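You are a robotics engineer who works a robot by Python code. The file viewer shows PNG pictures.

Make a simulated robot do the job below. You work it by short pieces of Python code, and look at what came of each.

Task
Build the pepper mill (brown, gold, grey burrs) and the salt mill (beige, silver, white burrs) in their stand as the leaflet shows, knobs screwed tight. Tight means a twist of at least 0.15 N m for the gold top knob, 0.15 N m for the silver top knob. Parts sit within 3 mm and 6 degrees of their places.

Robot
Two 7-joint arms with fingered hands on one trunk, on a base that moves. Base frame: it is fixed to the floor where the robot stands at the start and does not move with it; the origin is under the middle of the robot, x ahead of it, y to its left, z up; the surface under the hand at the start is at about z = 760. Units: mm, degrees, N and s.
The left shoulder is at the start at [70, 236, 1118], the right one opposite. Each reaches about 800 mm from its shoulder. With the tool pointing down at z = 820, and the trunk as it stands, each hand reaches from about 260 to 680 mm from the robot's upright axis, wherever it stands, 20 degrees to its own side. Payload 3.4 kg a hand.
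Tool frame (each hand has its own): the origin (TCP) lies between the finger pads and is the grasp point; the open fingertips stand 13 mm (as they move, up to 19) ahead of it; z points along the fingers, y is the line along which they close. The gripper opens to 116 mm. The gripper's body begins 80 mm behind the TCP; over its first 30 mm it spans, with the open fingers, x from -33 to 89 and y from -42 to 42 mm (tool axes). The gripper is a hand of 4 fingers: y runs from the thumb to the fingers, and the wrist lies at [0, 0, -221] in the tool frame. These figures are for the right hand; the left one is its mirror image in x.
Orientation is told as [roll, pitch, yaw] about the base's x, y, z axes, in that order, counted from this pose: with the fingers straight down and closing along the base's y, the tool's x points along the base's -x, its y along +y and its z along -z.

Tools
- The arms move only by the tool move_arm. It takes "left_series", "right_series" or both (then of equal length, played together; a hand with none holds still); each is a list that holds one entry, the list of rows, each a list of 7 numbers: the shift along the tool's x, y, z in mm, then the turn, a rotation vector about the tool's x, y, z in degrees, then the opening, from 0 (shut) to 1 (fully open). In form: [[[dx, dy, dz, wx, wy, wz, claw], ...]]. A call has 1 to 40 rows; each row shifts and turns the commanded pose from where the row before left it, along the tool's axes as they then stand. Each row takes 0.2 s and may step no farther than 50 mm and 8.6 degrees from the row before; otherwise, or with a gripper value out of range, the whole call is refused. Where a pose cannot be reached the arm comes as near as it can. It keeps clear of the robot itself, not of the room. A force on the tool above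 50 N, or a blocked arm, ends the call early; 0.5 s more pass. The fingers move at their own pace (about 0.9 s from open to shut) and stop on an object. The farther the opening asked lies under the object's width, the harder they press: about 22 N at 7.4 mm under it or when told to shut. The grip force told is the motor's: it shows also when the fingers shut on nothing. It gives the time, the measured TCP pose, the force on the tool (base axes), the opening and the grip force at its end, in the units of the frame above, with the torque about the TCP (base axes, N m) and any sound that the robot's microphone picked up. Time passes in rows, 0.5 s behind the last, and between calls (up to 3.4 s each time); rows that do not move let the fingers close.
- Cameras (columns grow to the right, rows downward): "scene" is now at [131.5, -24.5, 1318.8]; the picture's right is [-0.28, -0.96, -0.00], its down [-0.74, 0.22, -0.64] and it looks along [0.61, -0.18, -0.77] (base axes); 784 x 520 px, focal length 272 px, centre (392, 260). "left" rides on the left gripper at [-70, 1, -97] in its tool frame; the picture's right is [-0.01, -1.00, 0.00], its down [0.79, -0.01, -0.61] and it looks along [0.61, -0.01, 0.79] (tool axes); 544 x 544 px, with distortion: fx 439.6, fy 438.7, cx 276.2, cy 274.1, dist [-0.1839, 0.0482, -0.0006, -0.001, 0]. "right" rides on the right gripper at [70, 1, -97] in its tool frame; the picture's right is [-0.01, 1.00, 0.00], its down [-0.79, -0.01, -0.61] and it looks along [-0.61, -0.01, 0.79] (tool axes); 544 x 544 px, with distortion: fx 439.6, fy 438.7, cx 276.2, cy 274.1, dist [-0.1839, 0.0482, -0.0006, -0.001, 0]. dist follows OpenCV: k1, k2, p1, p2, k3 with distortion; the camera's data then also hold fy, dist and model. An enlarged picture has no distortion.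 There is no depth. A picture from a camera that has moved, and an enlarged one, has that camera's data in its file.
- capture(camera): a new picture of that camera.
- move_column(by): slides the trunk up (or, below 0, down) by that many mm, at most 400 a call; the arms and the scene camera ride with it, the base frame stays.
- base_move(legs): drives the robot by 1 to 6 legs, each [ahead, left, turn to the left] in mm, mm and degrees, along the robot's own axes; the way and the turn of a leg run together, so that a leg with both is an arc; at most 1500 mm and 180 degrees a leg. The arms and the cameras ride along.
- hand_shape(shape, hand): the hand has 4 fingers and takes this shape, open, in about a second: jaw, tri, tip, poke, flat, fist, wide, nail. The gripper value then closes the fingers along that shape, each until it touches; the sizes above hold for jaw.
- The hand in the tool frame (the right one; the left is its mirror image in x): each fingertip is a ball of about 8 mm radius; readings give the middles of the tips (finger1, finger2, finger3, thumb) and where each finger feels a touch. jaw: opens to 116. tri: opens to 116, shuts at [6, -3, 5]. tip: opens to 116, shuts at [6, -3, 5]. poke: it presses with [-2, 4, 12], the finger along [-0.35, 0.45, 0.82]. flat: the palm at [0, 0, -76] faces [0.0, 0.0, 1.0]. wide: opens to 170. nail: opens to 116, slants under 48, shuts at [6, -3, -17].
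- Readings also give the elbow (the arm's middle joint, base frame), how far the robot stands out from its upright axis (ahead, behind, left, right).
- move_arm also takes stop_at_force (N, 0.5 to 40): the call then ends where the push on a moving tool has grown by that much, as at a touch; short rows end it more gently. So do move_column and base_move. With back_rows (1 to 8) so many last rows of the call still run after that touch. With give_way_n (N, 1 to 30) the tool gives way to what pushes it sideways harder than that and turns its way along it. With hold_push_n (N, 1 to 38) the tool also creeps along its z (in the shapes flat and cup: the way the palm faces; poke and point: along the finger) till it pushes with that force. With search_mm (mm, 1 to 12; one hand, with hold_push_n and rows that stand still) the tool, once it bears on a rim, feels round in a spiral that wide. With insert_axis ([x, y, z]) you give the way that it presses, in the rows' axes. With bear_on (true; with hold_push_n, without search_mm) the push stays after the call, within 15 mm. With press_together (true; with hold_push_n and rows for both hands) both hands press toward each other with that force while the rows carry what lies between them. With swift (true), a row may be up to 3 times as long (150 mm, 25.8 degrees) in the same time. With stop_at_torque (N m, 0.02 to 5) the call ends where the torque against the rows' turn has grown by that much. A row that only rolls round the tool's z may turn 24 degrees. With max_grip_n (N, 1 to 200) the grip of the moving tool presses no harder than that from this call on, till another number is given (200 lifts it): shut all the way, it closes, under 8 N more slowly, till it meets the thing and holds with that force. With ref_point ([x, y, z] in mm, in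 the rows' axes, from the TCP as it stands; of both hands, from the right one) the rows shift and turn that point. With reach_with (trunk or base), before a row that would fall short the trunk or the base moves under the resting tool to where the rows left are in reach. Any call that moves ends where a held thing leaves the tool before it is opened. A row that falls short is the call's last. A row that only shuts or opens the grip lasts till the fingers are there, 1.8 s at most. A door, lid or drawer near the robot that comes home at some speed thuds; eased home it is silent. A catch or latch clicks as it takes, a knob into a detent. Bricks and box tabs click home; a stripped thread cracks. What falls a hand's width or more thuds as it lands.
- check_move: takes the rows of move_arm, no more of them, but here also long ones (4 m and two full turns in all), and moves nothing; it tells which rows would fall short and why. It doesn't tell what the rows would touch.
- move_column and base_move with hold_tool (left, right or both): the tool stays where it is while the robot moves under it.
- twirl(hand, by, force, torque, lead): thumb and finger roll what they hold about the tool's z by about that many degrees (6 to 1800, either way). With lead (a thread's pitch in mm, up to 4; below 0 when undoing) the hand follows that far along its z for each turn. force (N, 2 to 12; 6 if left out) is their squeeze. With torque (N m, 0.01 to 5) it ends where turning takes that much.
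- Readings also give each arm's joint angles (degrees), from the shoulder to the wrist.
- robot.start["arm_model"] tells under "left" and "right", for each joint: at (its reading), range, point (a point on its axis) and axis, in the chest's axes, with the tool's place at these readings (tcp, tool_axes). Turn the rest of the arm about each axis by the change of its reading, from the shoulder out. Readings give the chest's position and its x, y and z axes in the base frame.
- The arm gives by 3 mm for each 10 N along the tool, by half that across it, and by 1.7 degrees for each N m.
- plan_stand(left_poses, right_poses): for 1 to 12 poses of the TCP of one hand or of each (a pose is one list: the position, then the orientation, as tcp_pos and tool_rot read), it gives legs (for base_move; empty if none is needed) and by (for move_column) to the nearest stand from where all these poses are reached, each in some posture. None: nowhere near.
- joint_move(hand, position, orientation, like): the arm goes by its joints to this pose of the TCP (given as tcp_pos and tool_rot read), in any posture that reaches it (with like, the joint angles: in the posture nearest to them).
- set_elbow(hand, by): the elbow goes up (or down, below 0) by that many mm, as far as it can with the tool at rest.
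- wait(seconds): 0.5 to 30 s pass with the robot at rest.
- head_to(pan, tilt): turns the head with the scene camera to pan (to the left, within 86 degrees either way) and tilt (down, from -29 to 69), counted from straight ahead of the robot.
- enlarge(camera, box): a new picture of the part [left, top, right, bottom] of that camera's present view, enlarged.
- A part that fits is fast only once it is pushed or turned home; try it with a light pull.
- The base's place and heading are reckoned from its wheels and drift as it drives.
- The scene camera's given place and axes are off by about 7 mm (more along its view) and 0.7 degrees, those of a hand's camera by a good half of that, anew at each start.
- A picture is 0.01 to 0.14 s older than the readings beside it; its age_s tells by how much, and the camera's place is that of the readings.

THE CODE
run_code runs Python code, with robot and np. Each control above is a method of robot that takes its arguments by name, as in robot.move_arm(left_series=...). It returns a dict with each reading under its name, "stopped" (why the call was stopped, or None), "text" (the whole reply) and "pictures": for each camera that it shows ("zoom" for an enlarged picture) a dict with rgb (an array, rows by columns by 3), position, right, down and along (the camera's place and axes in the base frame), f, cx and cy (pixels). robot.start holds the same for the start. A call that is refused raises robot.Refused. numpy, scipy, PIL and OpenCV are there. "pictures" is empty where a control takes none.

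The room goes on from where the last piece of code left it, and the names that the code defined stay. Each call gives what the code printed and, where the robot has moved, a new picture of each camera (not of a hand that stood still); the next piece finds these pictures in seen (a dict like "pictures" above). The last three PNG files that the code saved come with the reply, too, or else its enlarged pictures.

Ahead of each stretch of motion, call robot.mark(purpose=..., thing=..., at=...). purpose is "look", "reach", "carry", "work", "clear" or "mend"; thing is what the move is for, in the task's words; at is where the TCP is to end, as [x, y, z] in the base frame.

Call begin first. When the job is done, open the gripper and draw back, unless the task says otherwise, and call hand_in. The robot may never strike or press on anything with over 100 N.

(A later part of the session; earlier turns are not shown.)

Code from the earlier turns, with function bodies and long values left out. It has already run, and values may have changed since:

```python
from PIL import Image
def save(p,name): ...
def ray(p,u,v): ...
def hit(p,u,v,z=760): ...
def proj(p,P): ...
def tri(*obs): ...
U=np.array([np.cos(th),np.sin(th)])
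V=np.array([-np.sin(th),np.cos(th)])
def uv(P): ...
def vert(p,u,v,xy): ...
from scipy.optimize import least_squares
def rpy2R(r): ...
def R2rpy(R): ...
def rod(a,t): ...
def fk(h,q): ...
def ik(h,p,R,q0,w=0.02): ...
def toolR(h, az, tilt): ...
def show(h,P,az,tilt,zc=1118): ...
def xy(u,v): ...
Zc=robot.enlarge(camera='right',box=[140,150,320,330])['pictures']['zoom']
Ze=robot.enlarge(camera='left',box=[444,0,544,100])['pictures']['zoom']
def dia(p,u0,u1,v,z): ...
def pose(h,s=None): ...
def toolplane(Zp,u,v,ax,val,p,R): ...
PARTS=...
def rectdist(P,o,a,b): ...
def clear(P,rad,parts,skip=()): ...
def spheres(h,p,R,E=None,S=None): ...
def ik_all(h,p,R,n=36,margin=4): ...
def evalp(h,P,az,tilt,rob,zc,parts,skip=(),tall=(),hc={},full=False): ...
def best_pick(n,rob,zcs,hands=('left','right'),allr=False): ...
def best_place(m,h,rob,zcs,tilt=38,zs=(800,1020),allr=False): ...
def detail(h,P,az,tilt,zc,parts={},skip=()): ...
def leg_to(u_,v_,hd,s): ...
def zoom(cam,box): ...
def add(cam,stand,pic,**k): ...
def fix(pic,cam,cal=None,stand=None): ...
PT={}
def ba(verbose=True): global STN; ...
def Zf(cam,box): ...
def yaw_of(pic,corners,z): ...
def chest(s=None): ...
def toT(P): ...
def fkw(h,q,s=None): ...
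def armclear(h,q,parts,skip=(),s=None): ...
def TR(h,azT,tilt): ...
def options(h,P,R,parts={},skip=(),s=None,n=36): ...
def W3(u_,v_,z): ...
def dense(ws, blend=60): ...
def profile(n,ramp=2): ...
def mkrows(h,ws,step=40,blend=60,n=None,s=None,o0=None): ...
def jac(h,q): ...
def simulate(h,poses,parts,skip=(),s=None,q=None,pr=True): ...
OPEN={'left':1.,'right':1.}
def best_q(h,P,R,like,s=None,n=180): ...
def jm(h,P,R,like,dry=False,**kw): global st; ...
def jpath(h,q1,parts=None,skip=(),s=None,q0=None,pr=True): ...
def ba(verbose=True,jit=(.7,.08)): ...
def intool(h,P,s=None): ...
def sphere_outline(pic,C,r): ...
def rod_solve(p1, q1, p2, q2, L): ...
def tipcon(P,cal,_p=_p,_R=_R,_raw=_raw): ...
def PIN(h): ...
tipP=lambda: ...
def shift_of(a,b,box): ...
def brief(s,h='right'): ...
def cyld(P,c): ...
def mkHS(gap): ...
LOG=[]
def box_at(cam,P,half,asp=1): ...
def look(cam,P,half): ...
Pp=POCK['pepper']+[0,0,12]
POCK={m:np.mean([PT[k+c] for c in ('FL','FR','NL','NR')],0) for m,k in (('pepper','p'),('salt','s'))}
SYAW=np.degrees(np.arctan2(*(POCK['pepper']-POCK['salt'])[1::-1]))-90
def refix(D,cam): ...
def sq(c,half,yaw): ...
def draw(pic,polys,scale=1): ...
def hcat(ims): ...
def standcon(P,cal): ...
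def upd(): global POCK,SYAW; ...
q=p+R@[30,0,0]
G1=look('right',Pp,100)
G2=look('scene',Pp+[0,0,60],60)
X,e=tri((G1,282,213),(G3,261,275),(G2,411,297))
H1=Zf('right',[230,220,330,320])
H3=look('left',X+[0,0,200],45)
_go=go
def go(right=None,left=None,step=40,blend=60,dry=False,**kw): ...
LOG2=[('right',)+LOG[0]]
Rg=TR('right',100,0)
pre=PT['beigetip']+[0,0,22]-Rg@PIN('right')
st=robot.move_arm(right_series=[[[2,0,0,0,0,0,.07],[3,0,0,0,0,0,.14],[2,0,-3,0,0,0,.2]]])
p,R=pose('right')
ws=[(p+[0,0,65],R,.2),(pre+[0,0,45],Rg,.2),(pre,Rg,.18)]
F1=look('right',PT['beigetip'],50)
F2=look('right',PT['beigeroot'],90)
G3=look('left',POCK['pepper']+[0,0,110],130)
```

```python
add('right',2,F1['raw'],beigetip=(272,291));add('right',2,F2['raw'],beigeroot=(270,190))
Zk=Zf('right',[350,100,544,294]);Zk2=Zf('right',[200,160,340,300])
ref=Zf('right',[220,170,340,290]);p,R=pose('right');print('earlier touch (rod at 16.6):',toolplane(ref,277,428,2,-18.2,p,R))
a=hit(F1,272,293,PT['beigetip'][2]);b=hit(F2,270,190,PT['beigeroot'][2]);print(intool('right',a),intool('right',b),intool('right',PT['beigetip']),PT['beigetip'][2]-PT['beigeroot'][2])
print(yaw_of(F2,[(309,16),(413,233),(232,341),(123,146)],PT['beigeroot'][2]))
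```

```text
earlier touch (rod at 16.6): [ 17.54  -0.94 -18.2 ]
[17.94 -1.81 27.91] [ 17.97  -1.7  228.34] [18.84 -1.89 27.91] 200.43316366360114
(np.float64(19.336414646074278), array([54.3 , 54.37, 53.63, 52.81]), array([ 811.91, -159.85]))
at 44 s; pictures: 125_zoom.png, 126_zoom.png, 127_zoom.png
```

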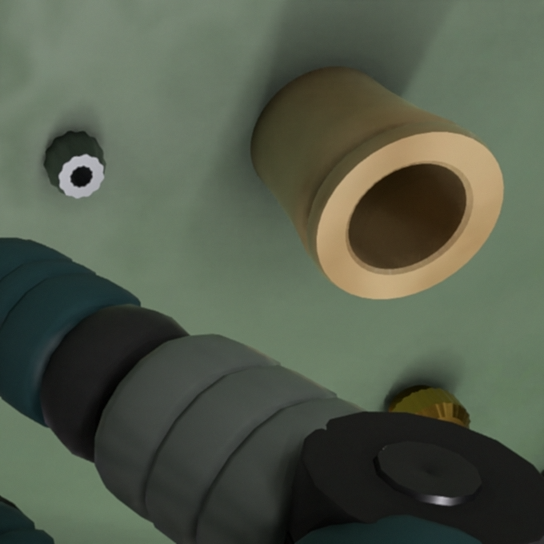

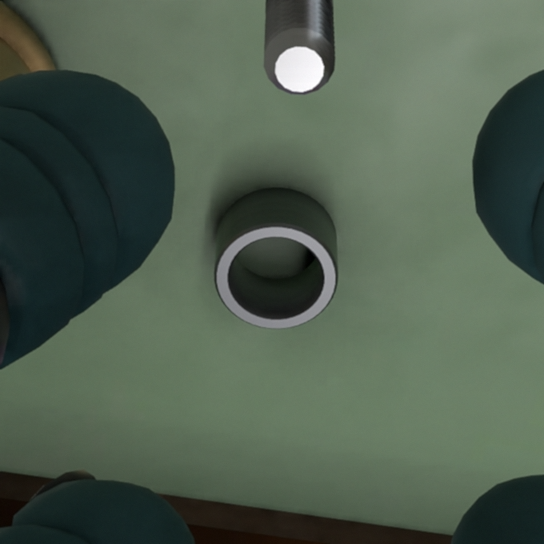

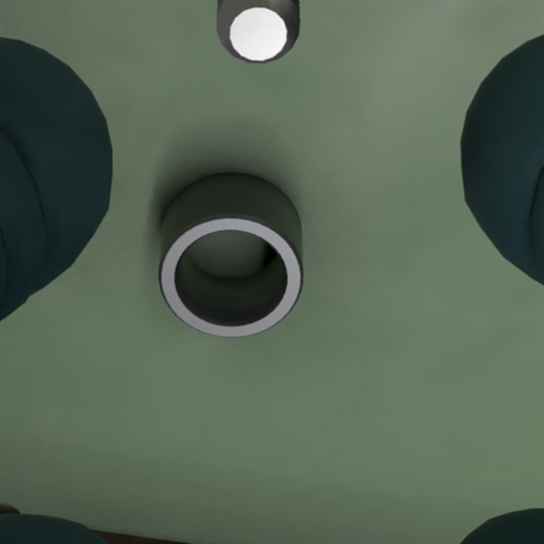

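```python
add('right',2,Zk['raw'],greycone=(81,176),beigeUp=(409,215));add('right',2,Zk2['raw'],greyring=(276,277))
pg=a+[0,0,-24]-Rg@[19.8,-0.5,4.5]
robot.mark(purpose='reach',thing='beige base with shaft',at=list(map(float,pg)))
go(right=[(pg,Rg,.13)],step=20)
F1=Zf('right',[220,170,340,290]);F2=look('right',PT['beigeroot'],90)
p,R=pose('right');print(proj(F1,np.r_[(p+R@[19.8,-.5,0])[:2],977.2]),proj(F2,np.r_[(p+R@[19.8,-.5,0])[:2],776.8]))
```

```text
right tcp [ 814.5 -139.6  958.1] err [-0.14  0.02  0.24] [-0.1   0.02 -0.2 ] gap 14.6 grip 0.0 F [-0.2, 0.4, 0.2] 
   q [68.6, 37.4, -79.7, 70.1, -105.1, 81.5, 71.6] elbow [642.4, -391.6, 1233.7] tips [[18.8, 15.1, 5.0], [-19.5, 15.4, 5.0], [-19.4, -16.5, 5.8], [19.1, -15.4, 4.7]]
stopped None ["right joints allow a turn about the tool's z of: [100.0, -240.0]"] chest [209.8, -193.1, 1314.2]
[274.01 392.15] [272.44 224.94]
at 45 s; pictures: scene, right, 129_zoom.png, 131_zoom.png
```

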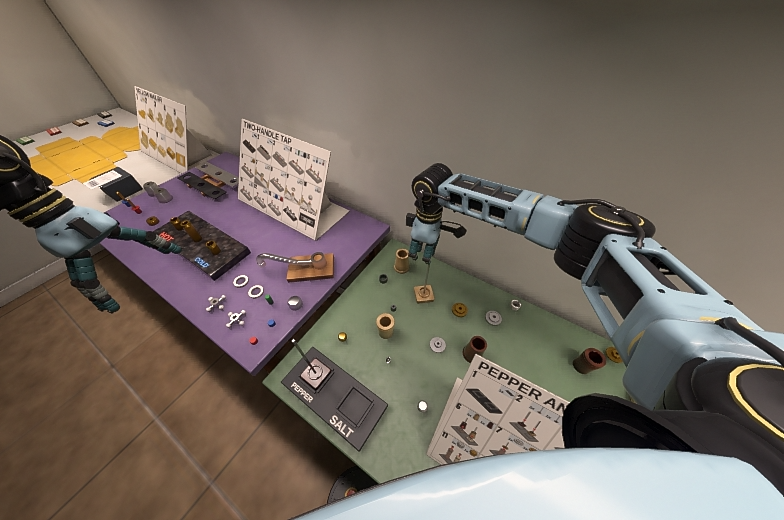

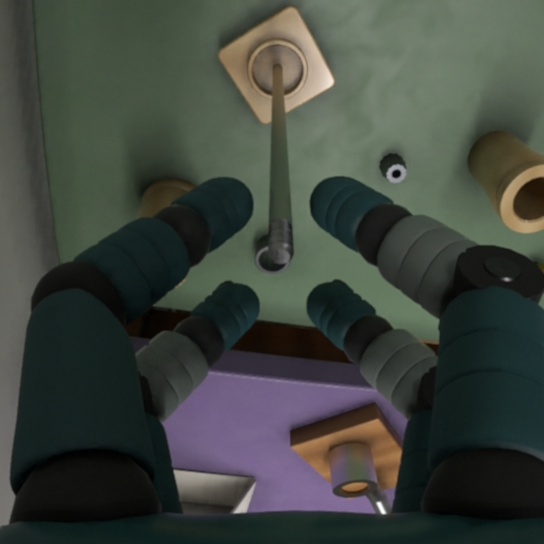

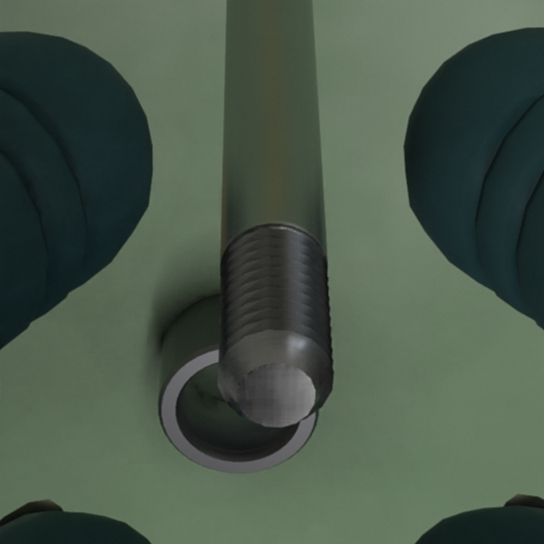

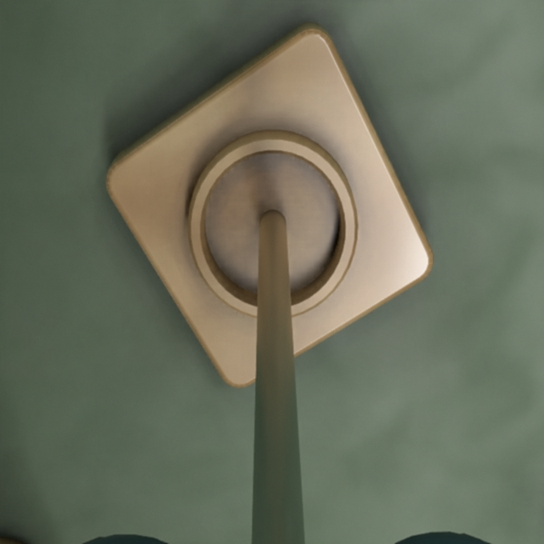

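```python
st=robot.move_arm(right_series=[[[0,0,0,0,0,0,.095],[0,0,0,0,0,0,.065],[0,0,0,0,0,0,.035],[0,0,0,0,0,0,0.],[0,0,0,0,0,0,0.]]],max_grip_n=6);OPEN['right']=0;brief(st);print(st['right_fingertips'])
F1=Zf('right',[220,170,340,290]);F2=look('right',PT['beigeroot'],90)
```

```text
46.4 [814.6, -139.5, 957.8] [0.0, 0.1, 79.5] gap 5.8 grip 6.3 touch [[18.5, 2.5, 4.6], None, None, [20.3, -3.7, 3.7]] F [-0.2, 1.1, -0.1] [-0.02, -0.13, -0.03] T [0.01, -0.02, 0.0] stopped None []
[[19.1, 8.1, 3.2], [-19.4, 5.8, 2.8], [-18.6, -6.1, 3.0], [19.9, -10.4, 4.1]]
at 46 s; pictures: scene, right, 134_zoom.png, 136_zoom.png
```

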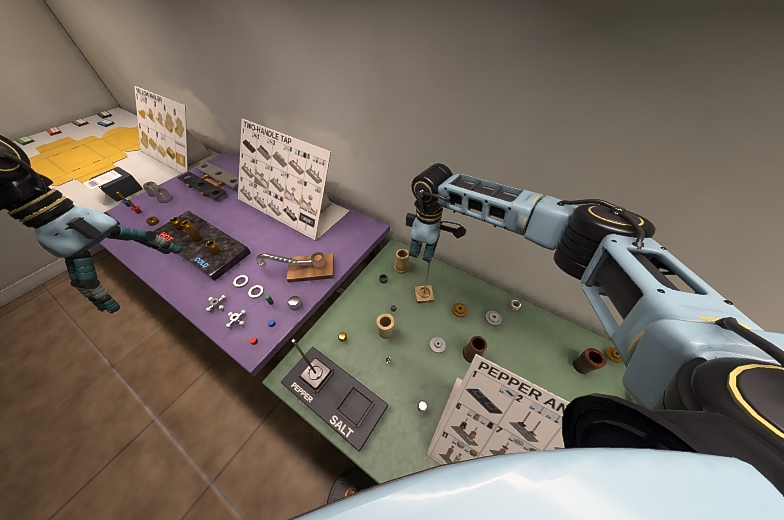

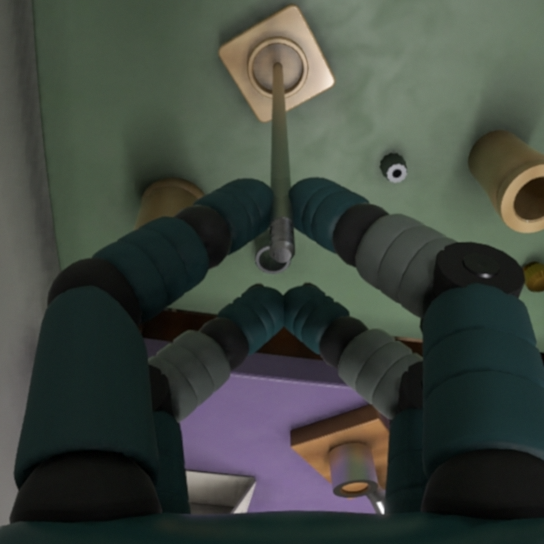

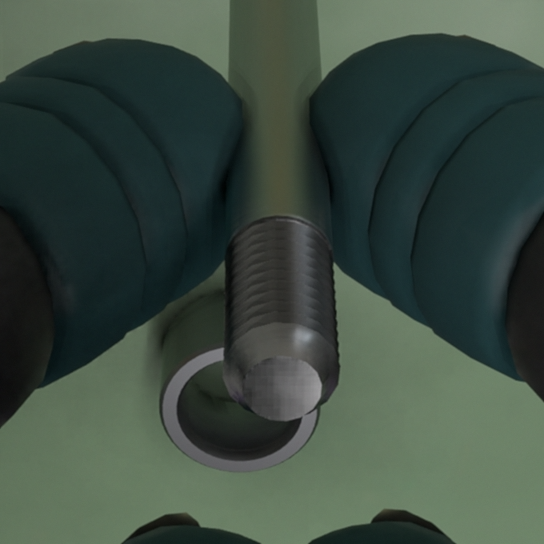

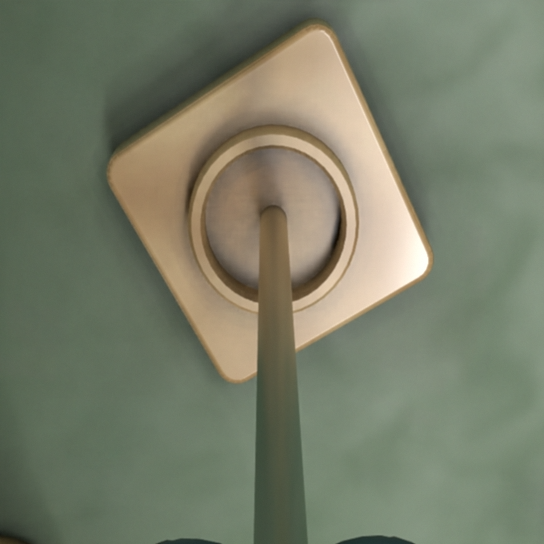

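```python
from scipy.ndimage import map_coordinates,gaussian_filter
def edge_pts(pic,uvs,nrm,w,sig=1.,pol=None,lin=False):
    im=gaussian_filter(np.sqrt(pic['rgb'].astype(float))*12 if not lin else pic['rgb'].astype(float),(sig,sig,0));s=np.arange(-w,w+.01,.5)
    Q=uvs[:,None]+nrm[:,None]*s[None,:,None];v=np.stack([map_coordinates(im[...,c],[Q[...,1]-.5,Q[...,0]-.5],order=1,mode='nearest') for c in range(3)],-1)
    d=v[:,2:]-v[:,:-2];g=np.linalg.norm(d,axis=2)
    if pol: g=g*(np.sign(d.sum(2))==pol)
    g2=g*np.exp(-(s[1:-1]/w)**2/2);i=np.clip(g2.argmax(1),1,g.shape[1]-2);r_=np.arange(len(i));a,b,c=g[r_,i-1],g[r_,i],g[r_,i+1]
    o=s[1:-1][i]+.5*np.clip((a-c)/(2*(a-2*b+c)-1e-9),-1,1);H,W=im.shape[:2];ok=(uvs[:,0]>3)&(uvs[:,0]<W-3)&(uvs[:,1]>3)&(uvs[:,1]<H-3)
    return uvs+nrm*o[:,None],b*ok
def sq_yaw(pic,c,yaw,half=28,w=7):
    C=sq(c,half,yaw);out=[]
    for i in range(4):
        P=C[i]+(C[(i+1)%4]-C[i])*np.linspace(.17,.83,50)[:,None];q=proj(pic,P);t=q[-1]-q[0];t/=np.linalg.norm(t);n=np.tile([t[1],-t[0]],(50,1))
        e,g=edge_pts(pic,q,n,w);Wp=np.array([hit(pic,*x,z=c[2]) for x in e]);d=(C[(i+1)%4]-C[i])/(2*half);nn=np.cross([0,0,1],d);x=(Wp-c)@d;y=(Wp-c)@nn
        s=least_squares(lambda k:(k[0]+k[1]*x-y)*(g>1),[np.median(y),0],loss='cauchy',f_scale=.08);out.append((round(yaw+np.degrees(s.x[1]),1),round(s.x[0],1),round(float(np.median(abs(s.fun))),2)))
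    return out
root=hit(F2,273,217,776.8);o=sq_yaw(F2,root,19.5);print(o)
p,R=pose('right');rt=intool('right',root);yb=np.median([x[0] for x in o]);dyaw=(SYAW-yb)%90;Rp=rod(np.array([0,0,1.]),np.radians(dyaw))@R;print(dyaw,rt)
hover=np.r_[POCK['salt'][:2],783.4+16+12]-Rp@rt
del PARTS['beigebase'],PARTS['beigeshaft']
ws=[(p+[0,0,105],R,0),(np.r_[hover[:2]+U*60,1070],Rp,0),(np.r_[hover[:2],1040],Rp,0),(hover,Rp,0)]
go(right=ws,step=30,blend=50,dry=True)
```

```text
[(np.float64(18.3), np.float64(27.7), 0.02), (np.float64(18.4), np.float64(27.1), 0.02), (np.float64(18.1), np.float64(27.5), 0.02), (np.float64(18.6), np.float64(27.2), 0.01)]
49.2658324296794 [ 21.06  -0.41 181.04]
right 21 rows; min clear 68 pepshaft row 20 leaflet 149 maxerr 0.1 end q [  69.   12.  -93.  114. -112.   92.   92.] elbow [ 619. -269. 1215.]
every row is in reach
at 46 s; pictures: scene
```

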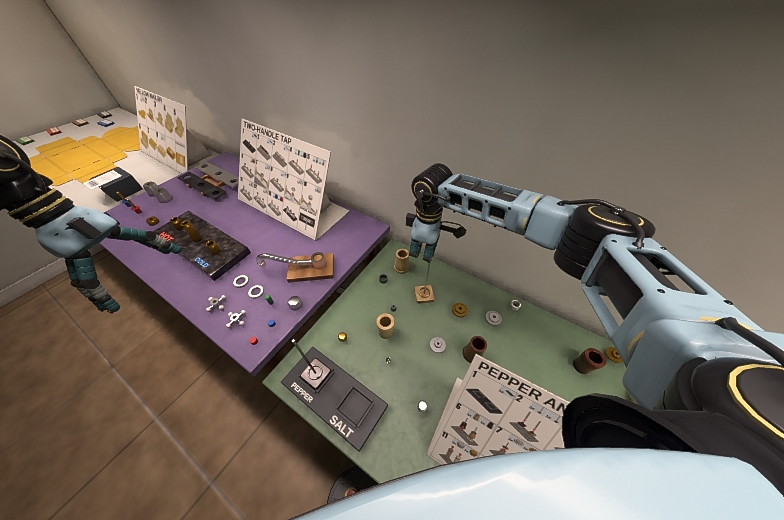

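```python
robot.mark(purpose='carry',thing='beige base with shaft',at=list(map(float,hover)))
go(right=ws,step=30,blend=50,hold=1);brief(st)
Ps=POCK['salt']+[0,0,12]
G1=look('right',Ps,100);G2=look('scene',Ps,44);G3=look('left',Ps,50)
for g in (G1,G2,G3): print(proj(g,pose('right')[0]+pose('right')[1]@rt),[proj(g,PT['s'+k]).round().tolist() for k in ('FL','FR','NR','NL')])
```

```text
right tcp [440.9 -22.  993. ] err [0.5  0.76 0.6 ] [ 0.09  0.2  -0.17] gap 5.9 grip 6.0 F [0.1, 0.0, 0.3] 
   q [68.3, 11.9, -92.1, 113.9, -112.2, 92.5, 92.0] elbow [617.3, -270.3, 1209.4] tips [[19.1, 8.1, 3.2], [-19.4, 5.8, 2.8], [-18.6, -6.1, 3.0], [18.8, -9.1, 4.2]]
stopped None ["right joints allow a turn about the tool's z of: [90.0, -270.0]"] chest [208.0, -193.3, 1313.8]
51.3 [440.9, -22.0, 993.0] [0.1, -0.1, 128.6] gap 5.9 grip 6.0 touch [[19.2, 1.7, 4.6], None, None, [19.7, -4.0, 3.8]] F [0.1, 0.0, 0.3] None T [0.03, 0.01, -0.01] stopped None []
[270.25 193.83] [[113.0, 117.0], [320.0, -22.0], [423.0, 213.0], [231.0, 325.0]]
[382.46 251.49] [[383.0, 159.0], [494.0, 247.0], [403.0, 385.0], [289.0, 288.0]]
[267.5  323.83] [[414.0, 195.0], [346.0, 327.0], [139.0, 285.0], [192.0, 146.0]]
at 51 s; pictures: scene, right, 142_zoom.png, 144_zoom.png, 146_zoom.png
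```

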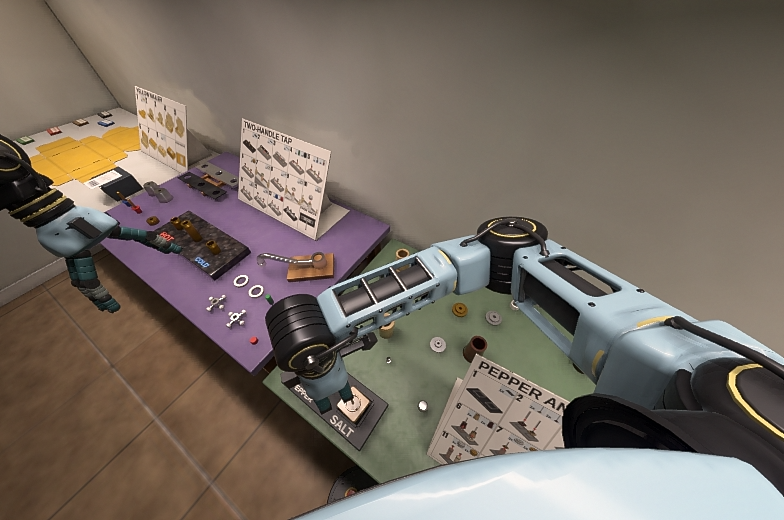

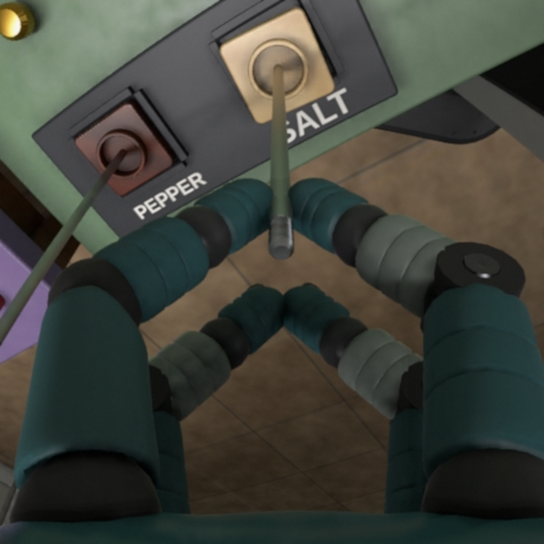

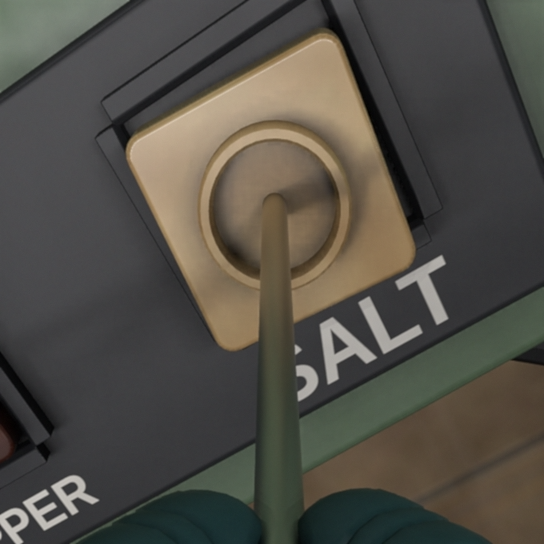

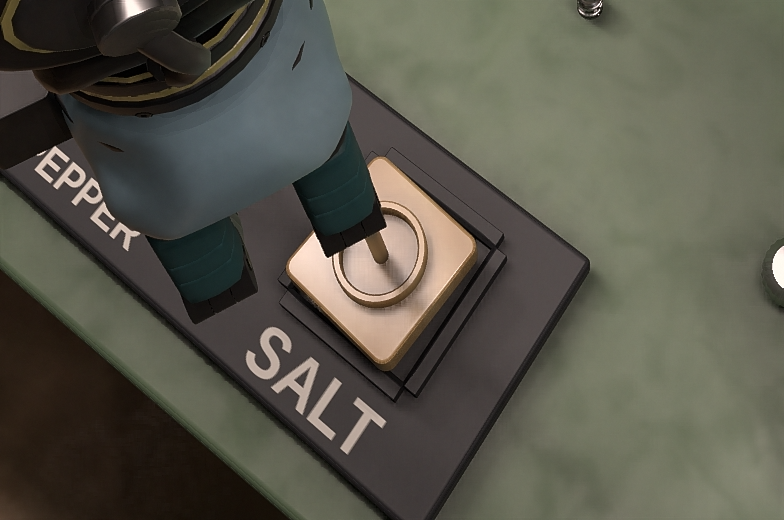

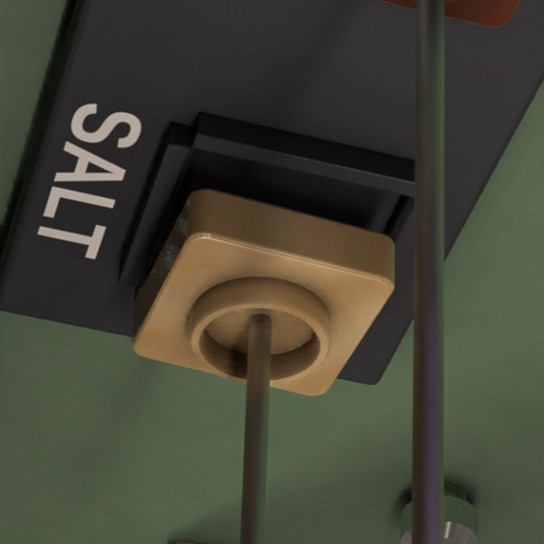

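```python
add('right',2,G1['raw'],sFL=(112,123),sNR=(425,220),root3=(275,205))
add('scene',2,G2['raw'],sFL=(385,158),sFR=(496,249),sNR=(405,388),root3=(381,258))
add('left',2,G3['raw'],sNL=(191,147),root3=(260,320))
ba(['root3','sFL','sNR','greycone','greyring','beigeUp']);upd();print('offset',PT['root3']-POCK['salt'])
G1,G2,G3=refix(G1,'right'),refix(G2,'scene'),refix(G3,'left')
cA=(hit(G1,112,123,783.4)+hit(G1,425,220,783.4))/2;rA=hit(G1,275,205,PT['root3'][2]);print('hand view',rA-cA)
cB=(hit(G2,385,158,783.4)+hit(G2,405,388,783.4))/2;rB=hit(G2,381,258,PT['root3'][2]);print('scene view',rB-cB)
print(sq_yaw(G1,rA,SYAW,27.3),sq_yaw(G2,rB,SYAW,27.3,5))
G1b=look('right',Ps,100);print(shift_of(G1['rgb'],G1b['rgb'],(190,110,360,250)))
```

```text
jitter [('l', [-0.2, -0.1, -0.0], [0.01, -0.02, -0.0]), ('r', [-0.2, 0.5, 0.1], [-0.02, -0.01, -0.01]), ('s', [-0.0, 0.1, -0.0], [-0.01, 0.02, 0.03]), ('l', [-0.1, -0.0, 0.3], [0.01, -0.04, 0.02]), ('r', [-0.1, -0.2, 0.2], [-0.02, -0.02, 0.06]), ('r', [-0.0, -0.6, -0.0], [0.04, -0.0, -0.0]), ('s', [-0.2, -0.1, 0.2], [0.02, -0.03, 0.01]), ('l', [0.0, -0.0, 0.0], [0.0, 0.0, 0.0])]
  big right 2 pFR [-2.67 -1.84]
scene [ 3.89  1.85 -2.94 -0.09  0.23  0.4 ] [1.44 1.61 1.44 0.11 0.1  0.08]
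right [-2.38 -3.64 -7.02 -0.24 -0.11  0.18] [0.25 0.68 1.45 0.07 0.09 0.08]
left [-0.27  0.16  0.85  0.3   0.15 -0.69] [1.49 1.67 1.49 0.13 0.13 0.15]
{0: array([ 0.26, -2.38, -0.28]), 1: array([ 0.26, -4.68, -0.54])} rms 0.6222031124711495
beigeUp [663.99 -67.78 827.05] [ 296.89 -200.21  827.05] [0.56 0.91 1.61]
greycone [743.24 -74.16 775.92] [ 373.44 -178.7   775.92] [0.64 0.98 1.76]
greyring [843.61 -18.81 777.83] [448.36 -91.96 777.83] [0.81 1.15 1.81]
root3 [451.9  -37.51 811.28] [  87.48 -245.4   811.28] [0.56 0.74 1.43]
sFL [492.91 -22.92 783.97] [ 120.87 -217.5   783.97] [0.56 0.71 1.36]
sNR [414.57 -55.25 784.01] [  58.61 -275.    784.01] [0.54 0.73 1.37]
{'pepper': array([503.35,  80.94, 783.9 ]), 'salt': array([453.77, -39.08, 783.99])} -22.446057018157845 59.76699832302631
offset [-1.87  1.57 27.29]
hand view [-1.64  1.32 27.88]
scene view [-2.31  1.91 27.88]
[(np.float64(-24.4), np.float64(27.4), 0.22), (np.float64(-26.8), np.float64(27.8), 0.02), (np.float64(-26.3), np.float64(27.7), 0.03), (np.float64(-26.8), np.float64(27.9), 0.02)] [(np.float64(-26.5), np.float64(28.4), 0.05), (np.float64(-27.3), np.float64(26.7), 0.04), (np.float64(-22.2), np.float64(27.6), 0.27), (np.float64(-22.4), np.float64(28.7), 0.28)]
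(0, 0, 1.0)
at 51 s; pictures: 149_zoom.png
```

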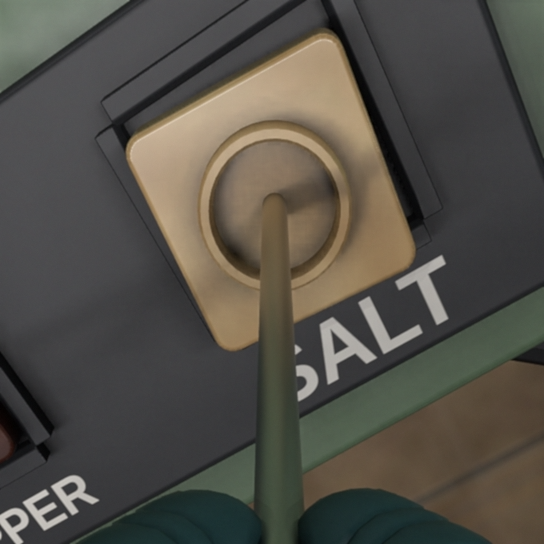

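```python
p,R=pose('right');rt=intool('right',rA);Rp=rod(np.array([0,0,1.]),np.radians(4.2))@R
q=rA+[1.8,-1.5,0]-Rp@rt
robot.mark(purpose='carry',thing='beige base with shaft',at=list(map(float,q-[0,0,19])))
go(right=[(q-[0,0,3],Rp,0),(q-[0,0,20.5],Rp,0)],step=5,blend=3,stop_at_force=1.3);brief(st)
G1=look('right',Ps,100);G3=look('left',Ps,50)
```

```text
right tcp [443.5 -24.4 981.3] err [ 1.87 -0.09  8.8 ] [-0.15 -0.14 -0.1 ] gap 6.3 grip 5.9 F [0.7, -0.1, -0.8] 
   q [67.9, 12.4, -93.8, 113.5, -113.3, 91.1, 87.9] elbow [620.1, -275.4, 1211.6] tips [[19.8, 7.8, 3.1], [-19.4, 5.8, 2.8], [-18.6, -6.1, 3.0], [18.8, -9.1, 4.2]]
stopped stopped in row 10 (right hand): the force on the tool changed by as much as was asked; the commanded pose now lies on the row's line, as far along as the tool got ["right joints allow a turn about the tool's z of: [100.0, -260.0]", "stopped in row 10 (right hand): the force on the tool changed by as much as was asked; the commanded pose now lies on the row's line, as far along as the tool got"] chest [208.5, -193.1, 1313.7]
53.8 [443.5, -24.4, 981.3] [0.1, 0.1, 132.7] gap 6.3 grip 5.9 touch [[20.0, 2.2, 2.3], None, None, [20.7, -3.9, 4.3]] F [0.7, -0.1, -0.8] None T [0.04, 0.03, 0.0] stopped stopped in row 10 (right hand): the force on the tool changed by as much as was asked; the commanded pose now lies on the row's line, as far along as the tool got ["stopped in row 10 (right hand): the force on the tool changed by as much as was asked; the commanded pose now lies on the row's line, as far along as the tool got"]
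at 54 s; pictures: scene, right, 152_zoom.png, 154_zoom.png
```

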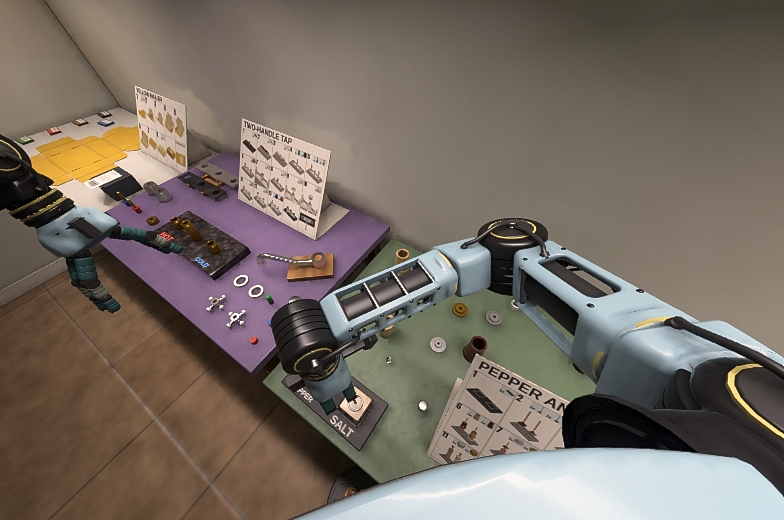

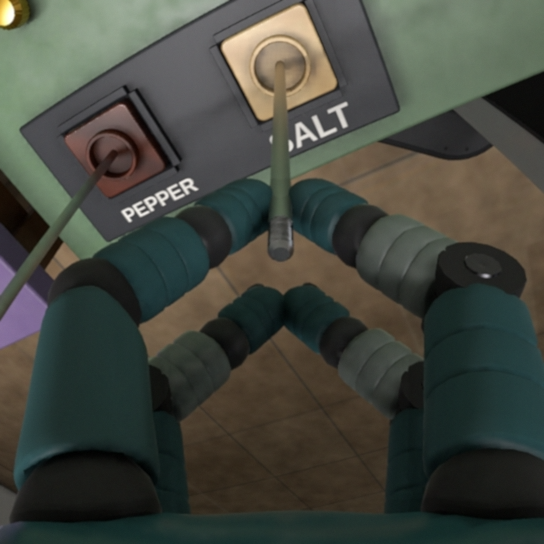

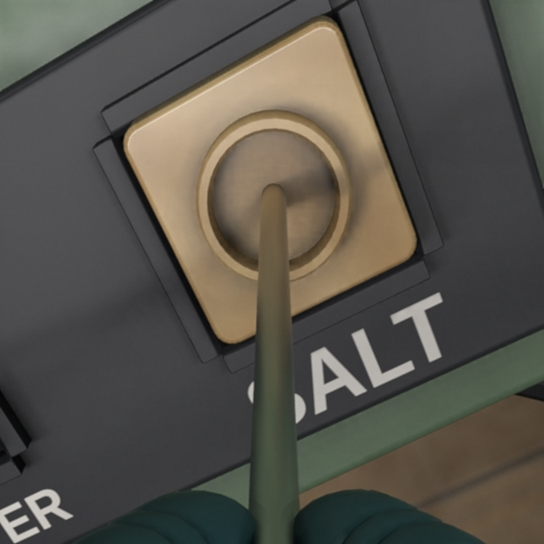

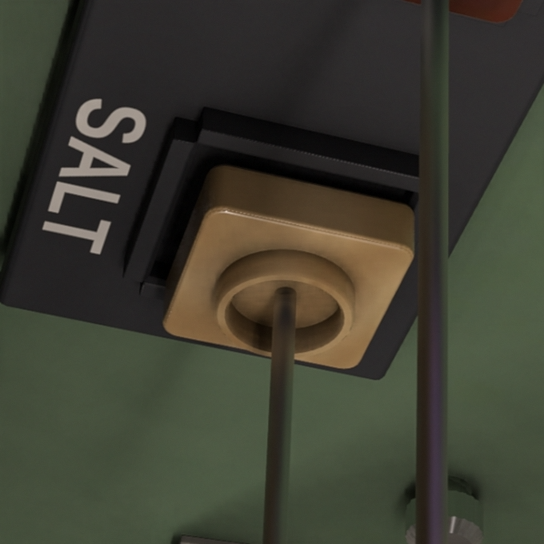

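```python
X,e=tri((G1,274,195),(G3,286,293));print(X,e)
cA=np.mean([hit(G1,*c,783.9) for c in [(110,136),(425,257),(223,354),(331,7)]],0);rA=hit(G1,274,195,X[2]);print('hand view',rA-cA,uv(rA)-uv(cA),cA-POCK['salt'])
print(sq_yaw(G1,rA,SYAW,27.6),intool('right',rA),rt)
```

```text
[456.1  -42.14 799.29] [0.7, 0.7]
hand view [ 2.15 -2.8  15.39] [ 2.99 -1.88 15.39] [-0.52 -0.21 -0.09]
[(np.float64(-22.5), np.float64(27.7), 0.01), (np.float64(-22.5), np.float64(27.8), 0.02), (np.float64(-22.6), np.float64(28.0), 0.02), (np.float64(-22.6), np.float64(28.1), 0.02)] [ 20.76   2.94 182.06] [ 18.55   0.78 181.69]
at 54 s; pictures: none, as the robot has not moved
```

```python
p,R=pose('right');d=np.r_[-2.7*U+0.5*V,0]
robot.mark(purpose='carry',thing='beige base with shaft',at=list(map(float,p+d-[0,0,7])))
go(right=[(p+d*.3+[0,0,1.8],R,0),(p+d+[0,0,1.8],R,0),(p+d-[0,0,7.5],R,0)],step=2.5,blend=1,hold=1);brief(st)
G1=look('right',Ps,100);G3=look('left',Ps,50)
```

```text
right tcp [438.7 -23.2 974.5] err [-2.44 -0.21  0.7 ] [0. 0. 0.] gap 6.3 grip 5.5 F [-0.4, 0.7, -0.9] 
   q [67.3, 11.9, -94.6, 113.0, -114.2, 90.4, 88.1] elbow [611.0, -275.4, 1204.2] tips [[19.8, 7.8, 3.1], [-19.4, 5.8, 2.8], [-18.6, -6.1, 3.0], [18.8, -9.1, 4.2]]
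stopped None ["right joints allow a turn about the tool's z of: [100.0, -260.0]"] chest [208.0, -193.3, 1313.8]
55.6 [438.7, -23.2, 974.5] [0.1, 0.1, 132.7] gap 6.3 grip 5.5 touch [[19.6, 1.8, 3.3], None, None, [20.3, -4.3, 4.0]] F [-0.4, 0.7, -0.9] None T [0.04, 0.01, -0.02] stopped None []
at 56 s; pictures: scene, right, 158_zoom.png, 160_zoom.png
```

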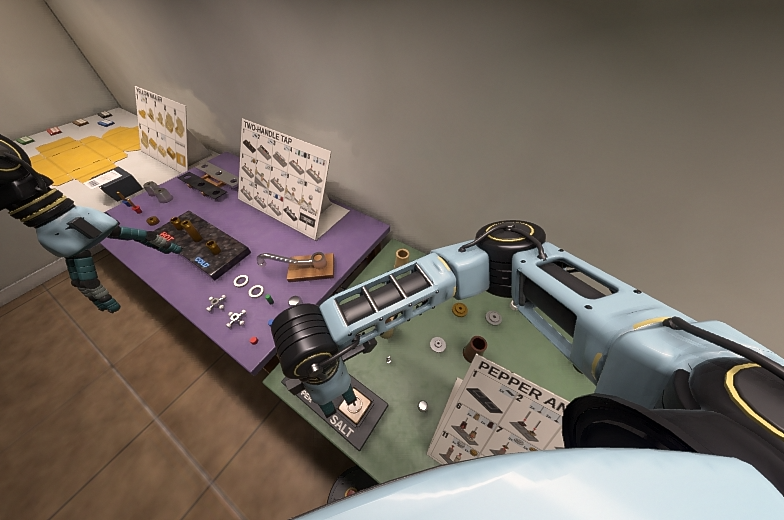

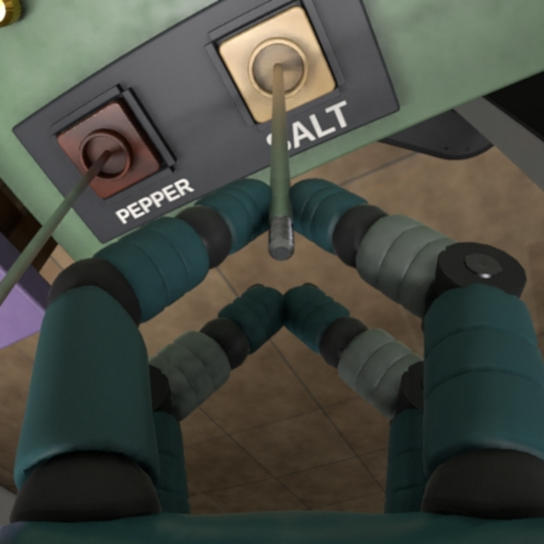

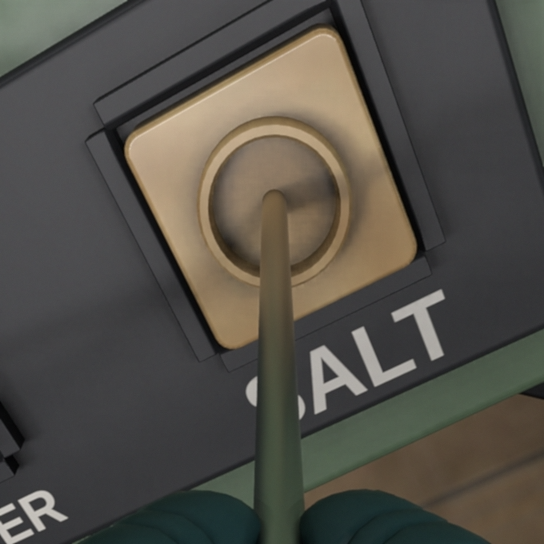

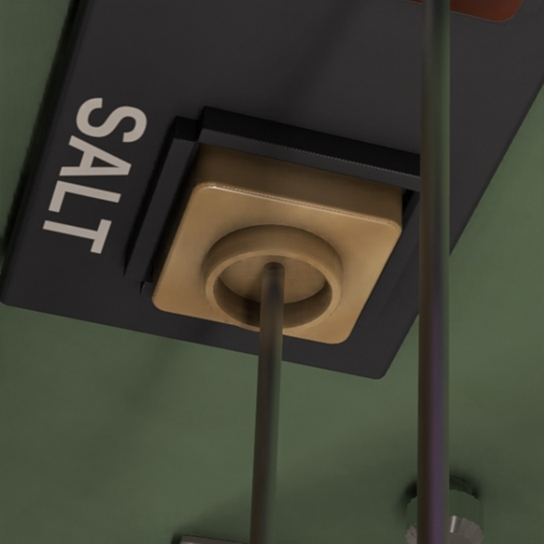

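```python
X,e=tri((G1,275,200),(G3,274,269));print(X,e,uv(X)-uv(POCK['salt']))
Zq=look('right',POCK['pepper']+[0,0,10],60);print(proj(Zq,POCK['pepper']+[0,0,9]))
# white cone, from the left camera now and at the earlier stand
wc=hit(fix(Ze,'left',stand=STN[1]),549,53,776);print(wc,uv(wc))
Zw=look('left',wc,30);print(proj(Zw,wc))
Zg2=look('left',PT['greycone'],25);print(proj(Zg2,PT['greycone']))
```

```text
[453.61 -40.05 792.9 ] [0.2, 0.2] [ 0.19 -0.96  8.91]
[287.36 282.07]
[ 552.14 -533.61  776.  ] [ 353.6  -675.92  776.  ]
[269.   268.75]
[270.51 270.78]
at 56 s; pictures: 163_zoom.png, 165_zoom.png, 167_zoom.png
```

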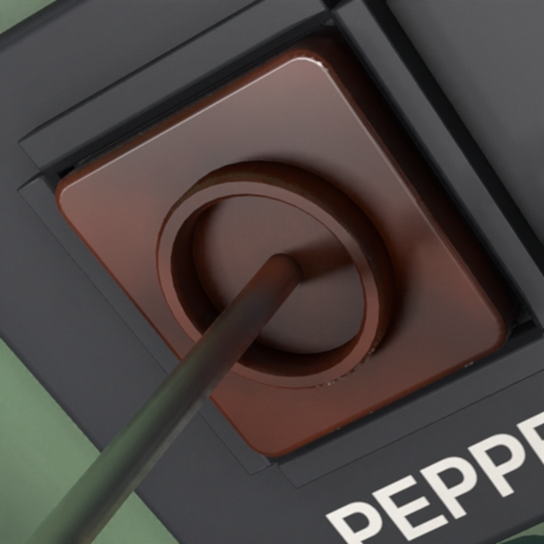

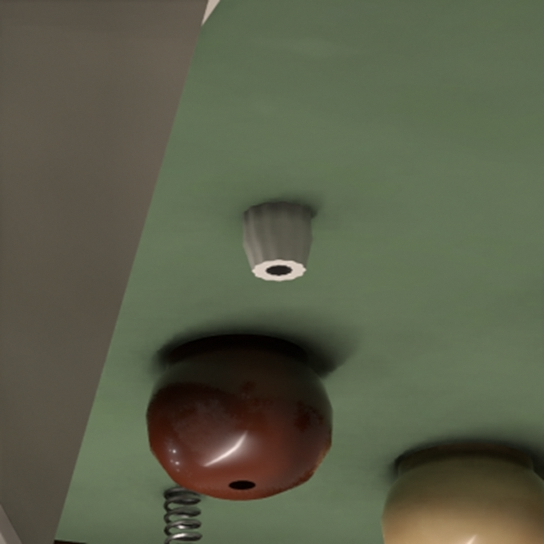

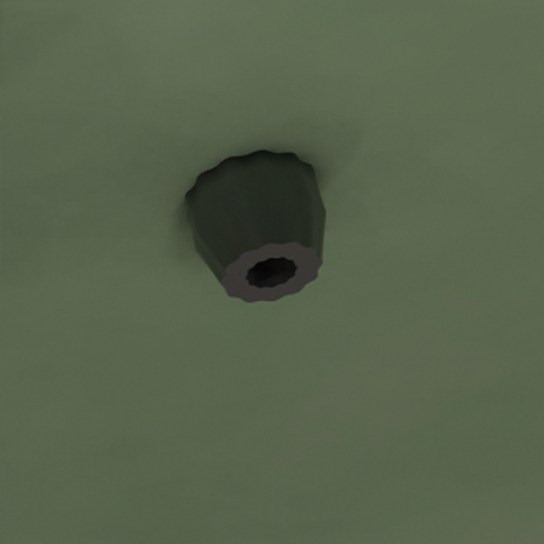

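```python
add('left',2,Zg2['raw'],greycone=(272,272));add('left',2,Zw['raw'],whitecone=(279,270),brownhead=(242,485))
add('left',1,Ze,whitecone=(549,53));add('right',1,Zc,brownhead=(291,144))
dep=(PT['greycone']-Zg2['position'])@Zg2['along'];print('cone dia',141*dep/Zg2['f'],99*dep/Zg2['f'],50*dep/Zg2['f'])
p,R=pose('right');B=p+R@[-45,0,-100]
Bs=look('scene',B,50);Bl=look('left',p+R@[-10,0,-60],75)
def boxpoly(x0,x1,y0,y1,z0,z1,p,R):
    f=lambda L:np.array([p+R@np.array(q,float) for q in L])
    return [f([(x,y0,z0),(x,y1,z0),(x,y1,z1),(x,y0,z1)]) for x in (x0,x1)]+[f([(x0,y,z),(x1,y,z)]) for y in (y0,y1) for z in (z0,z1)]
bp=boxpoly(-58,-30,-9,9,-122,-90,p,R)
Image.fromarray(hcat([draw(Bs,bp),draw(Bl,bp)])).save('o.png')
```

```text
cone dia 21.101914638900908 14.816237937951703 7.482948453510962
at 56 s; pictures: o.png
```

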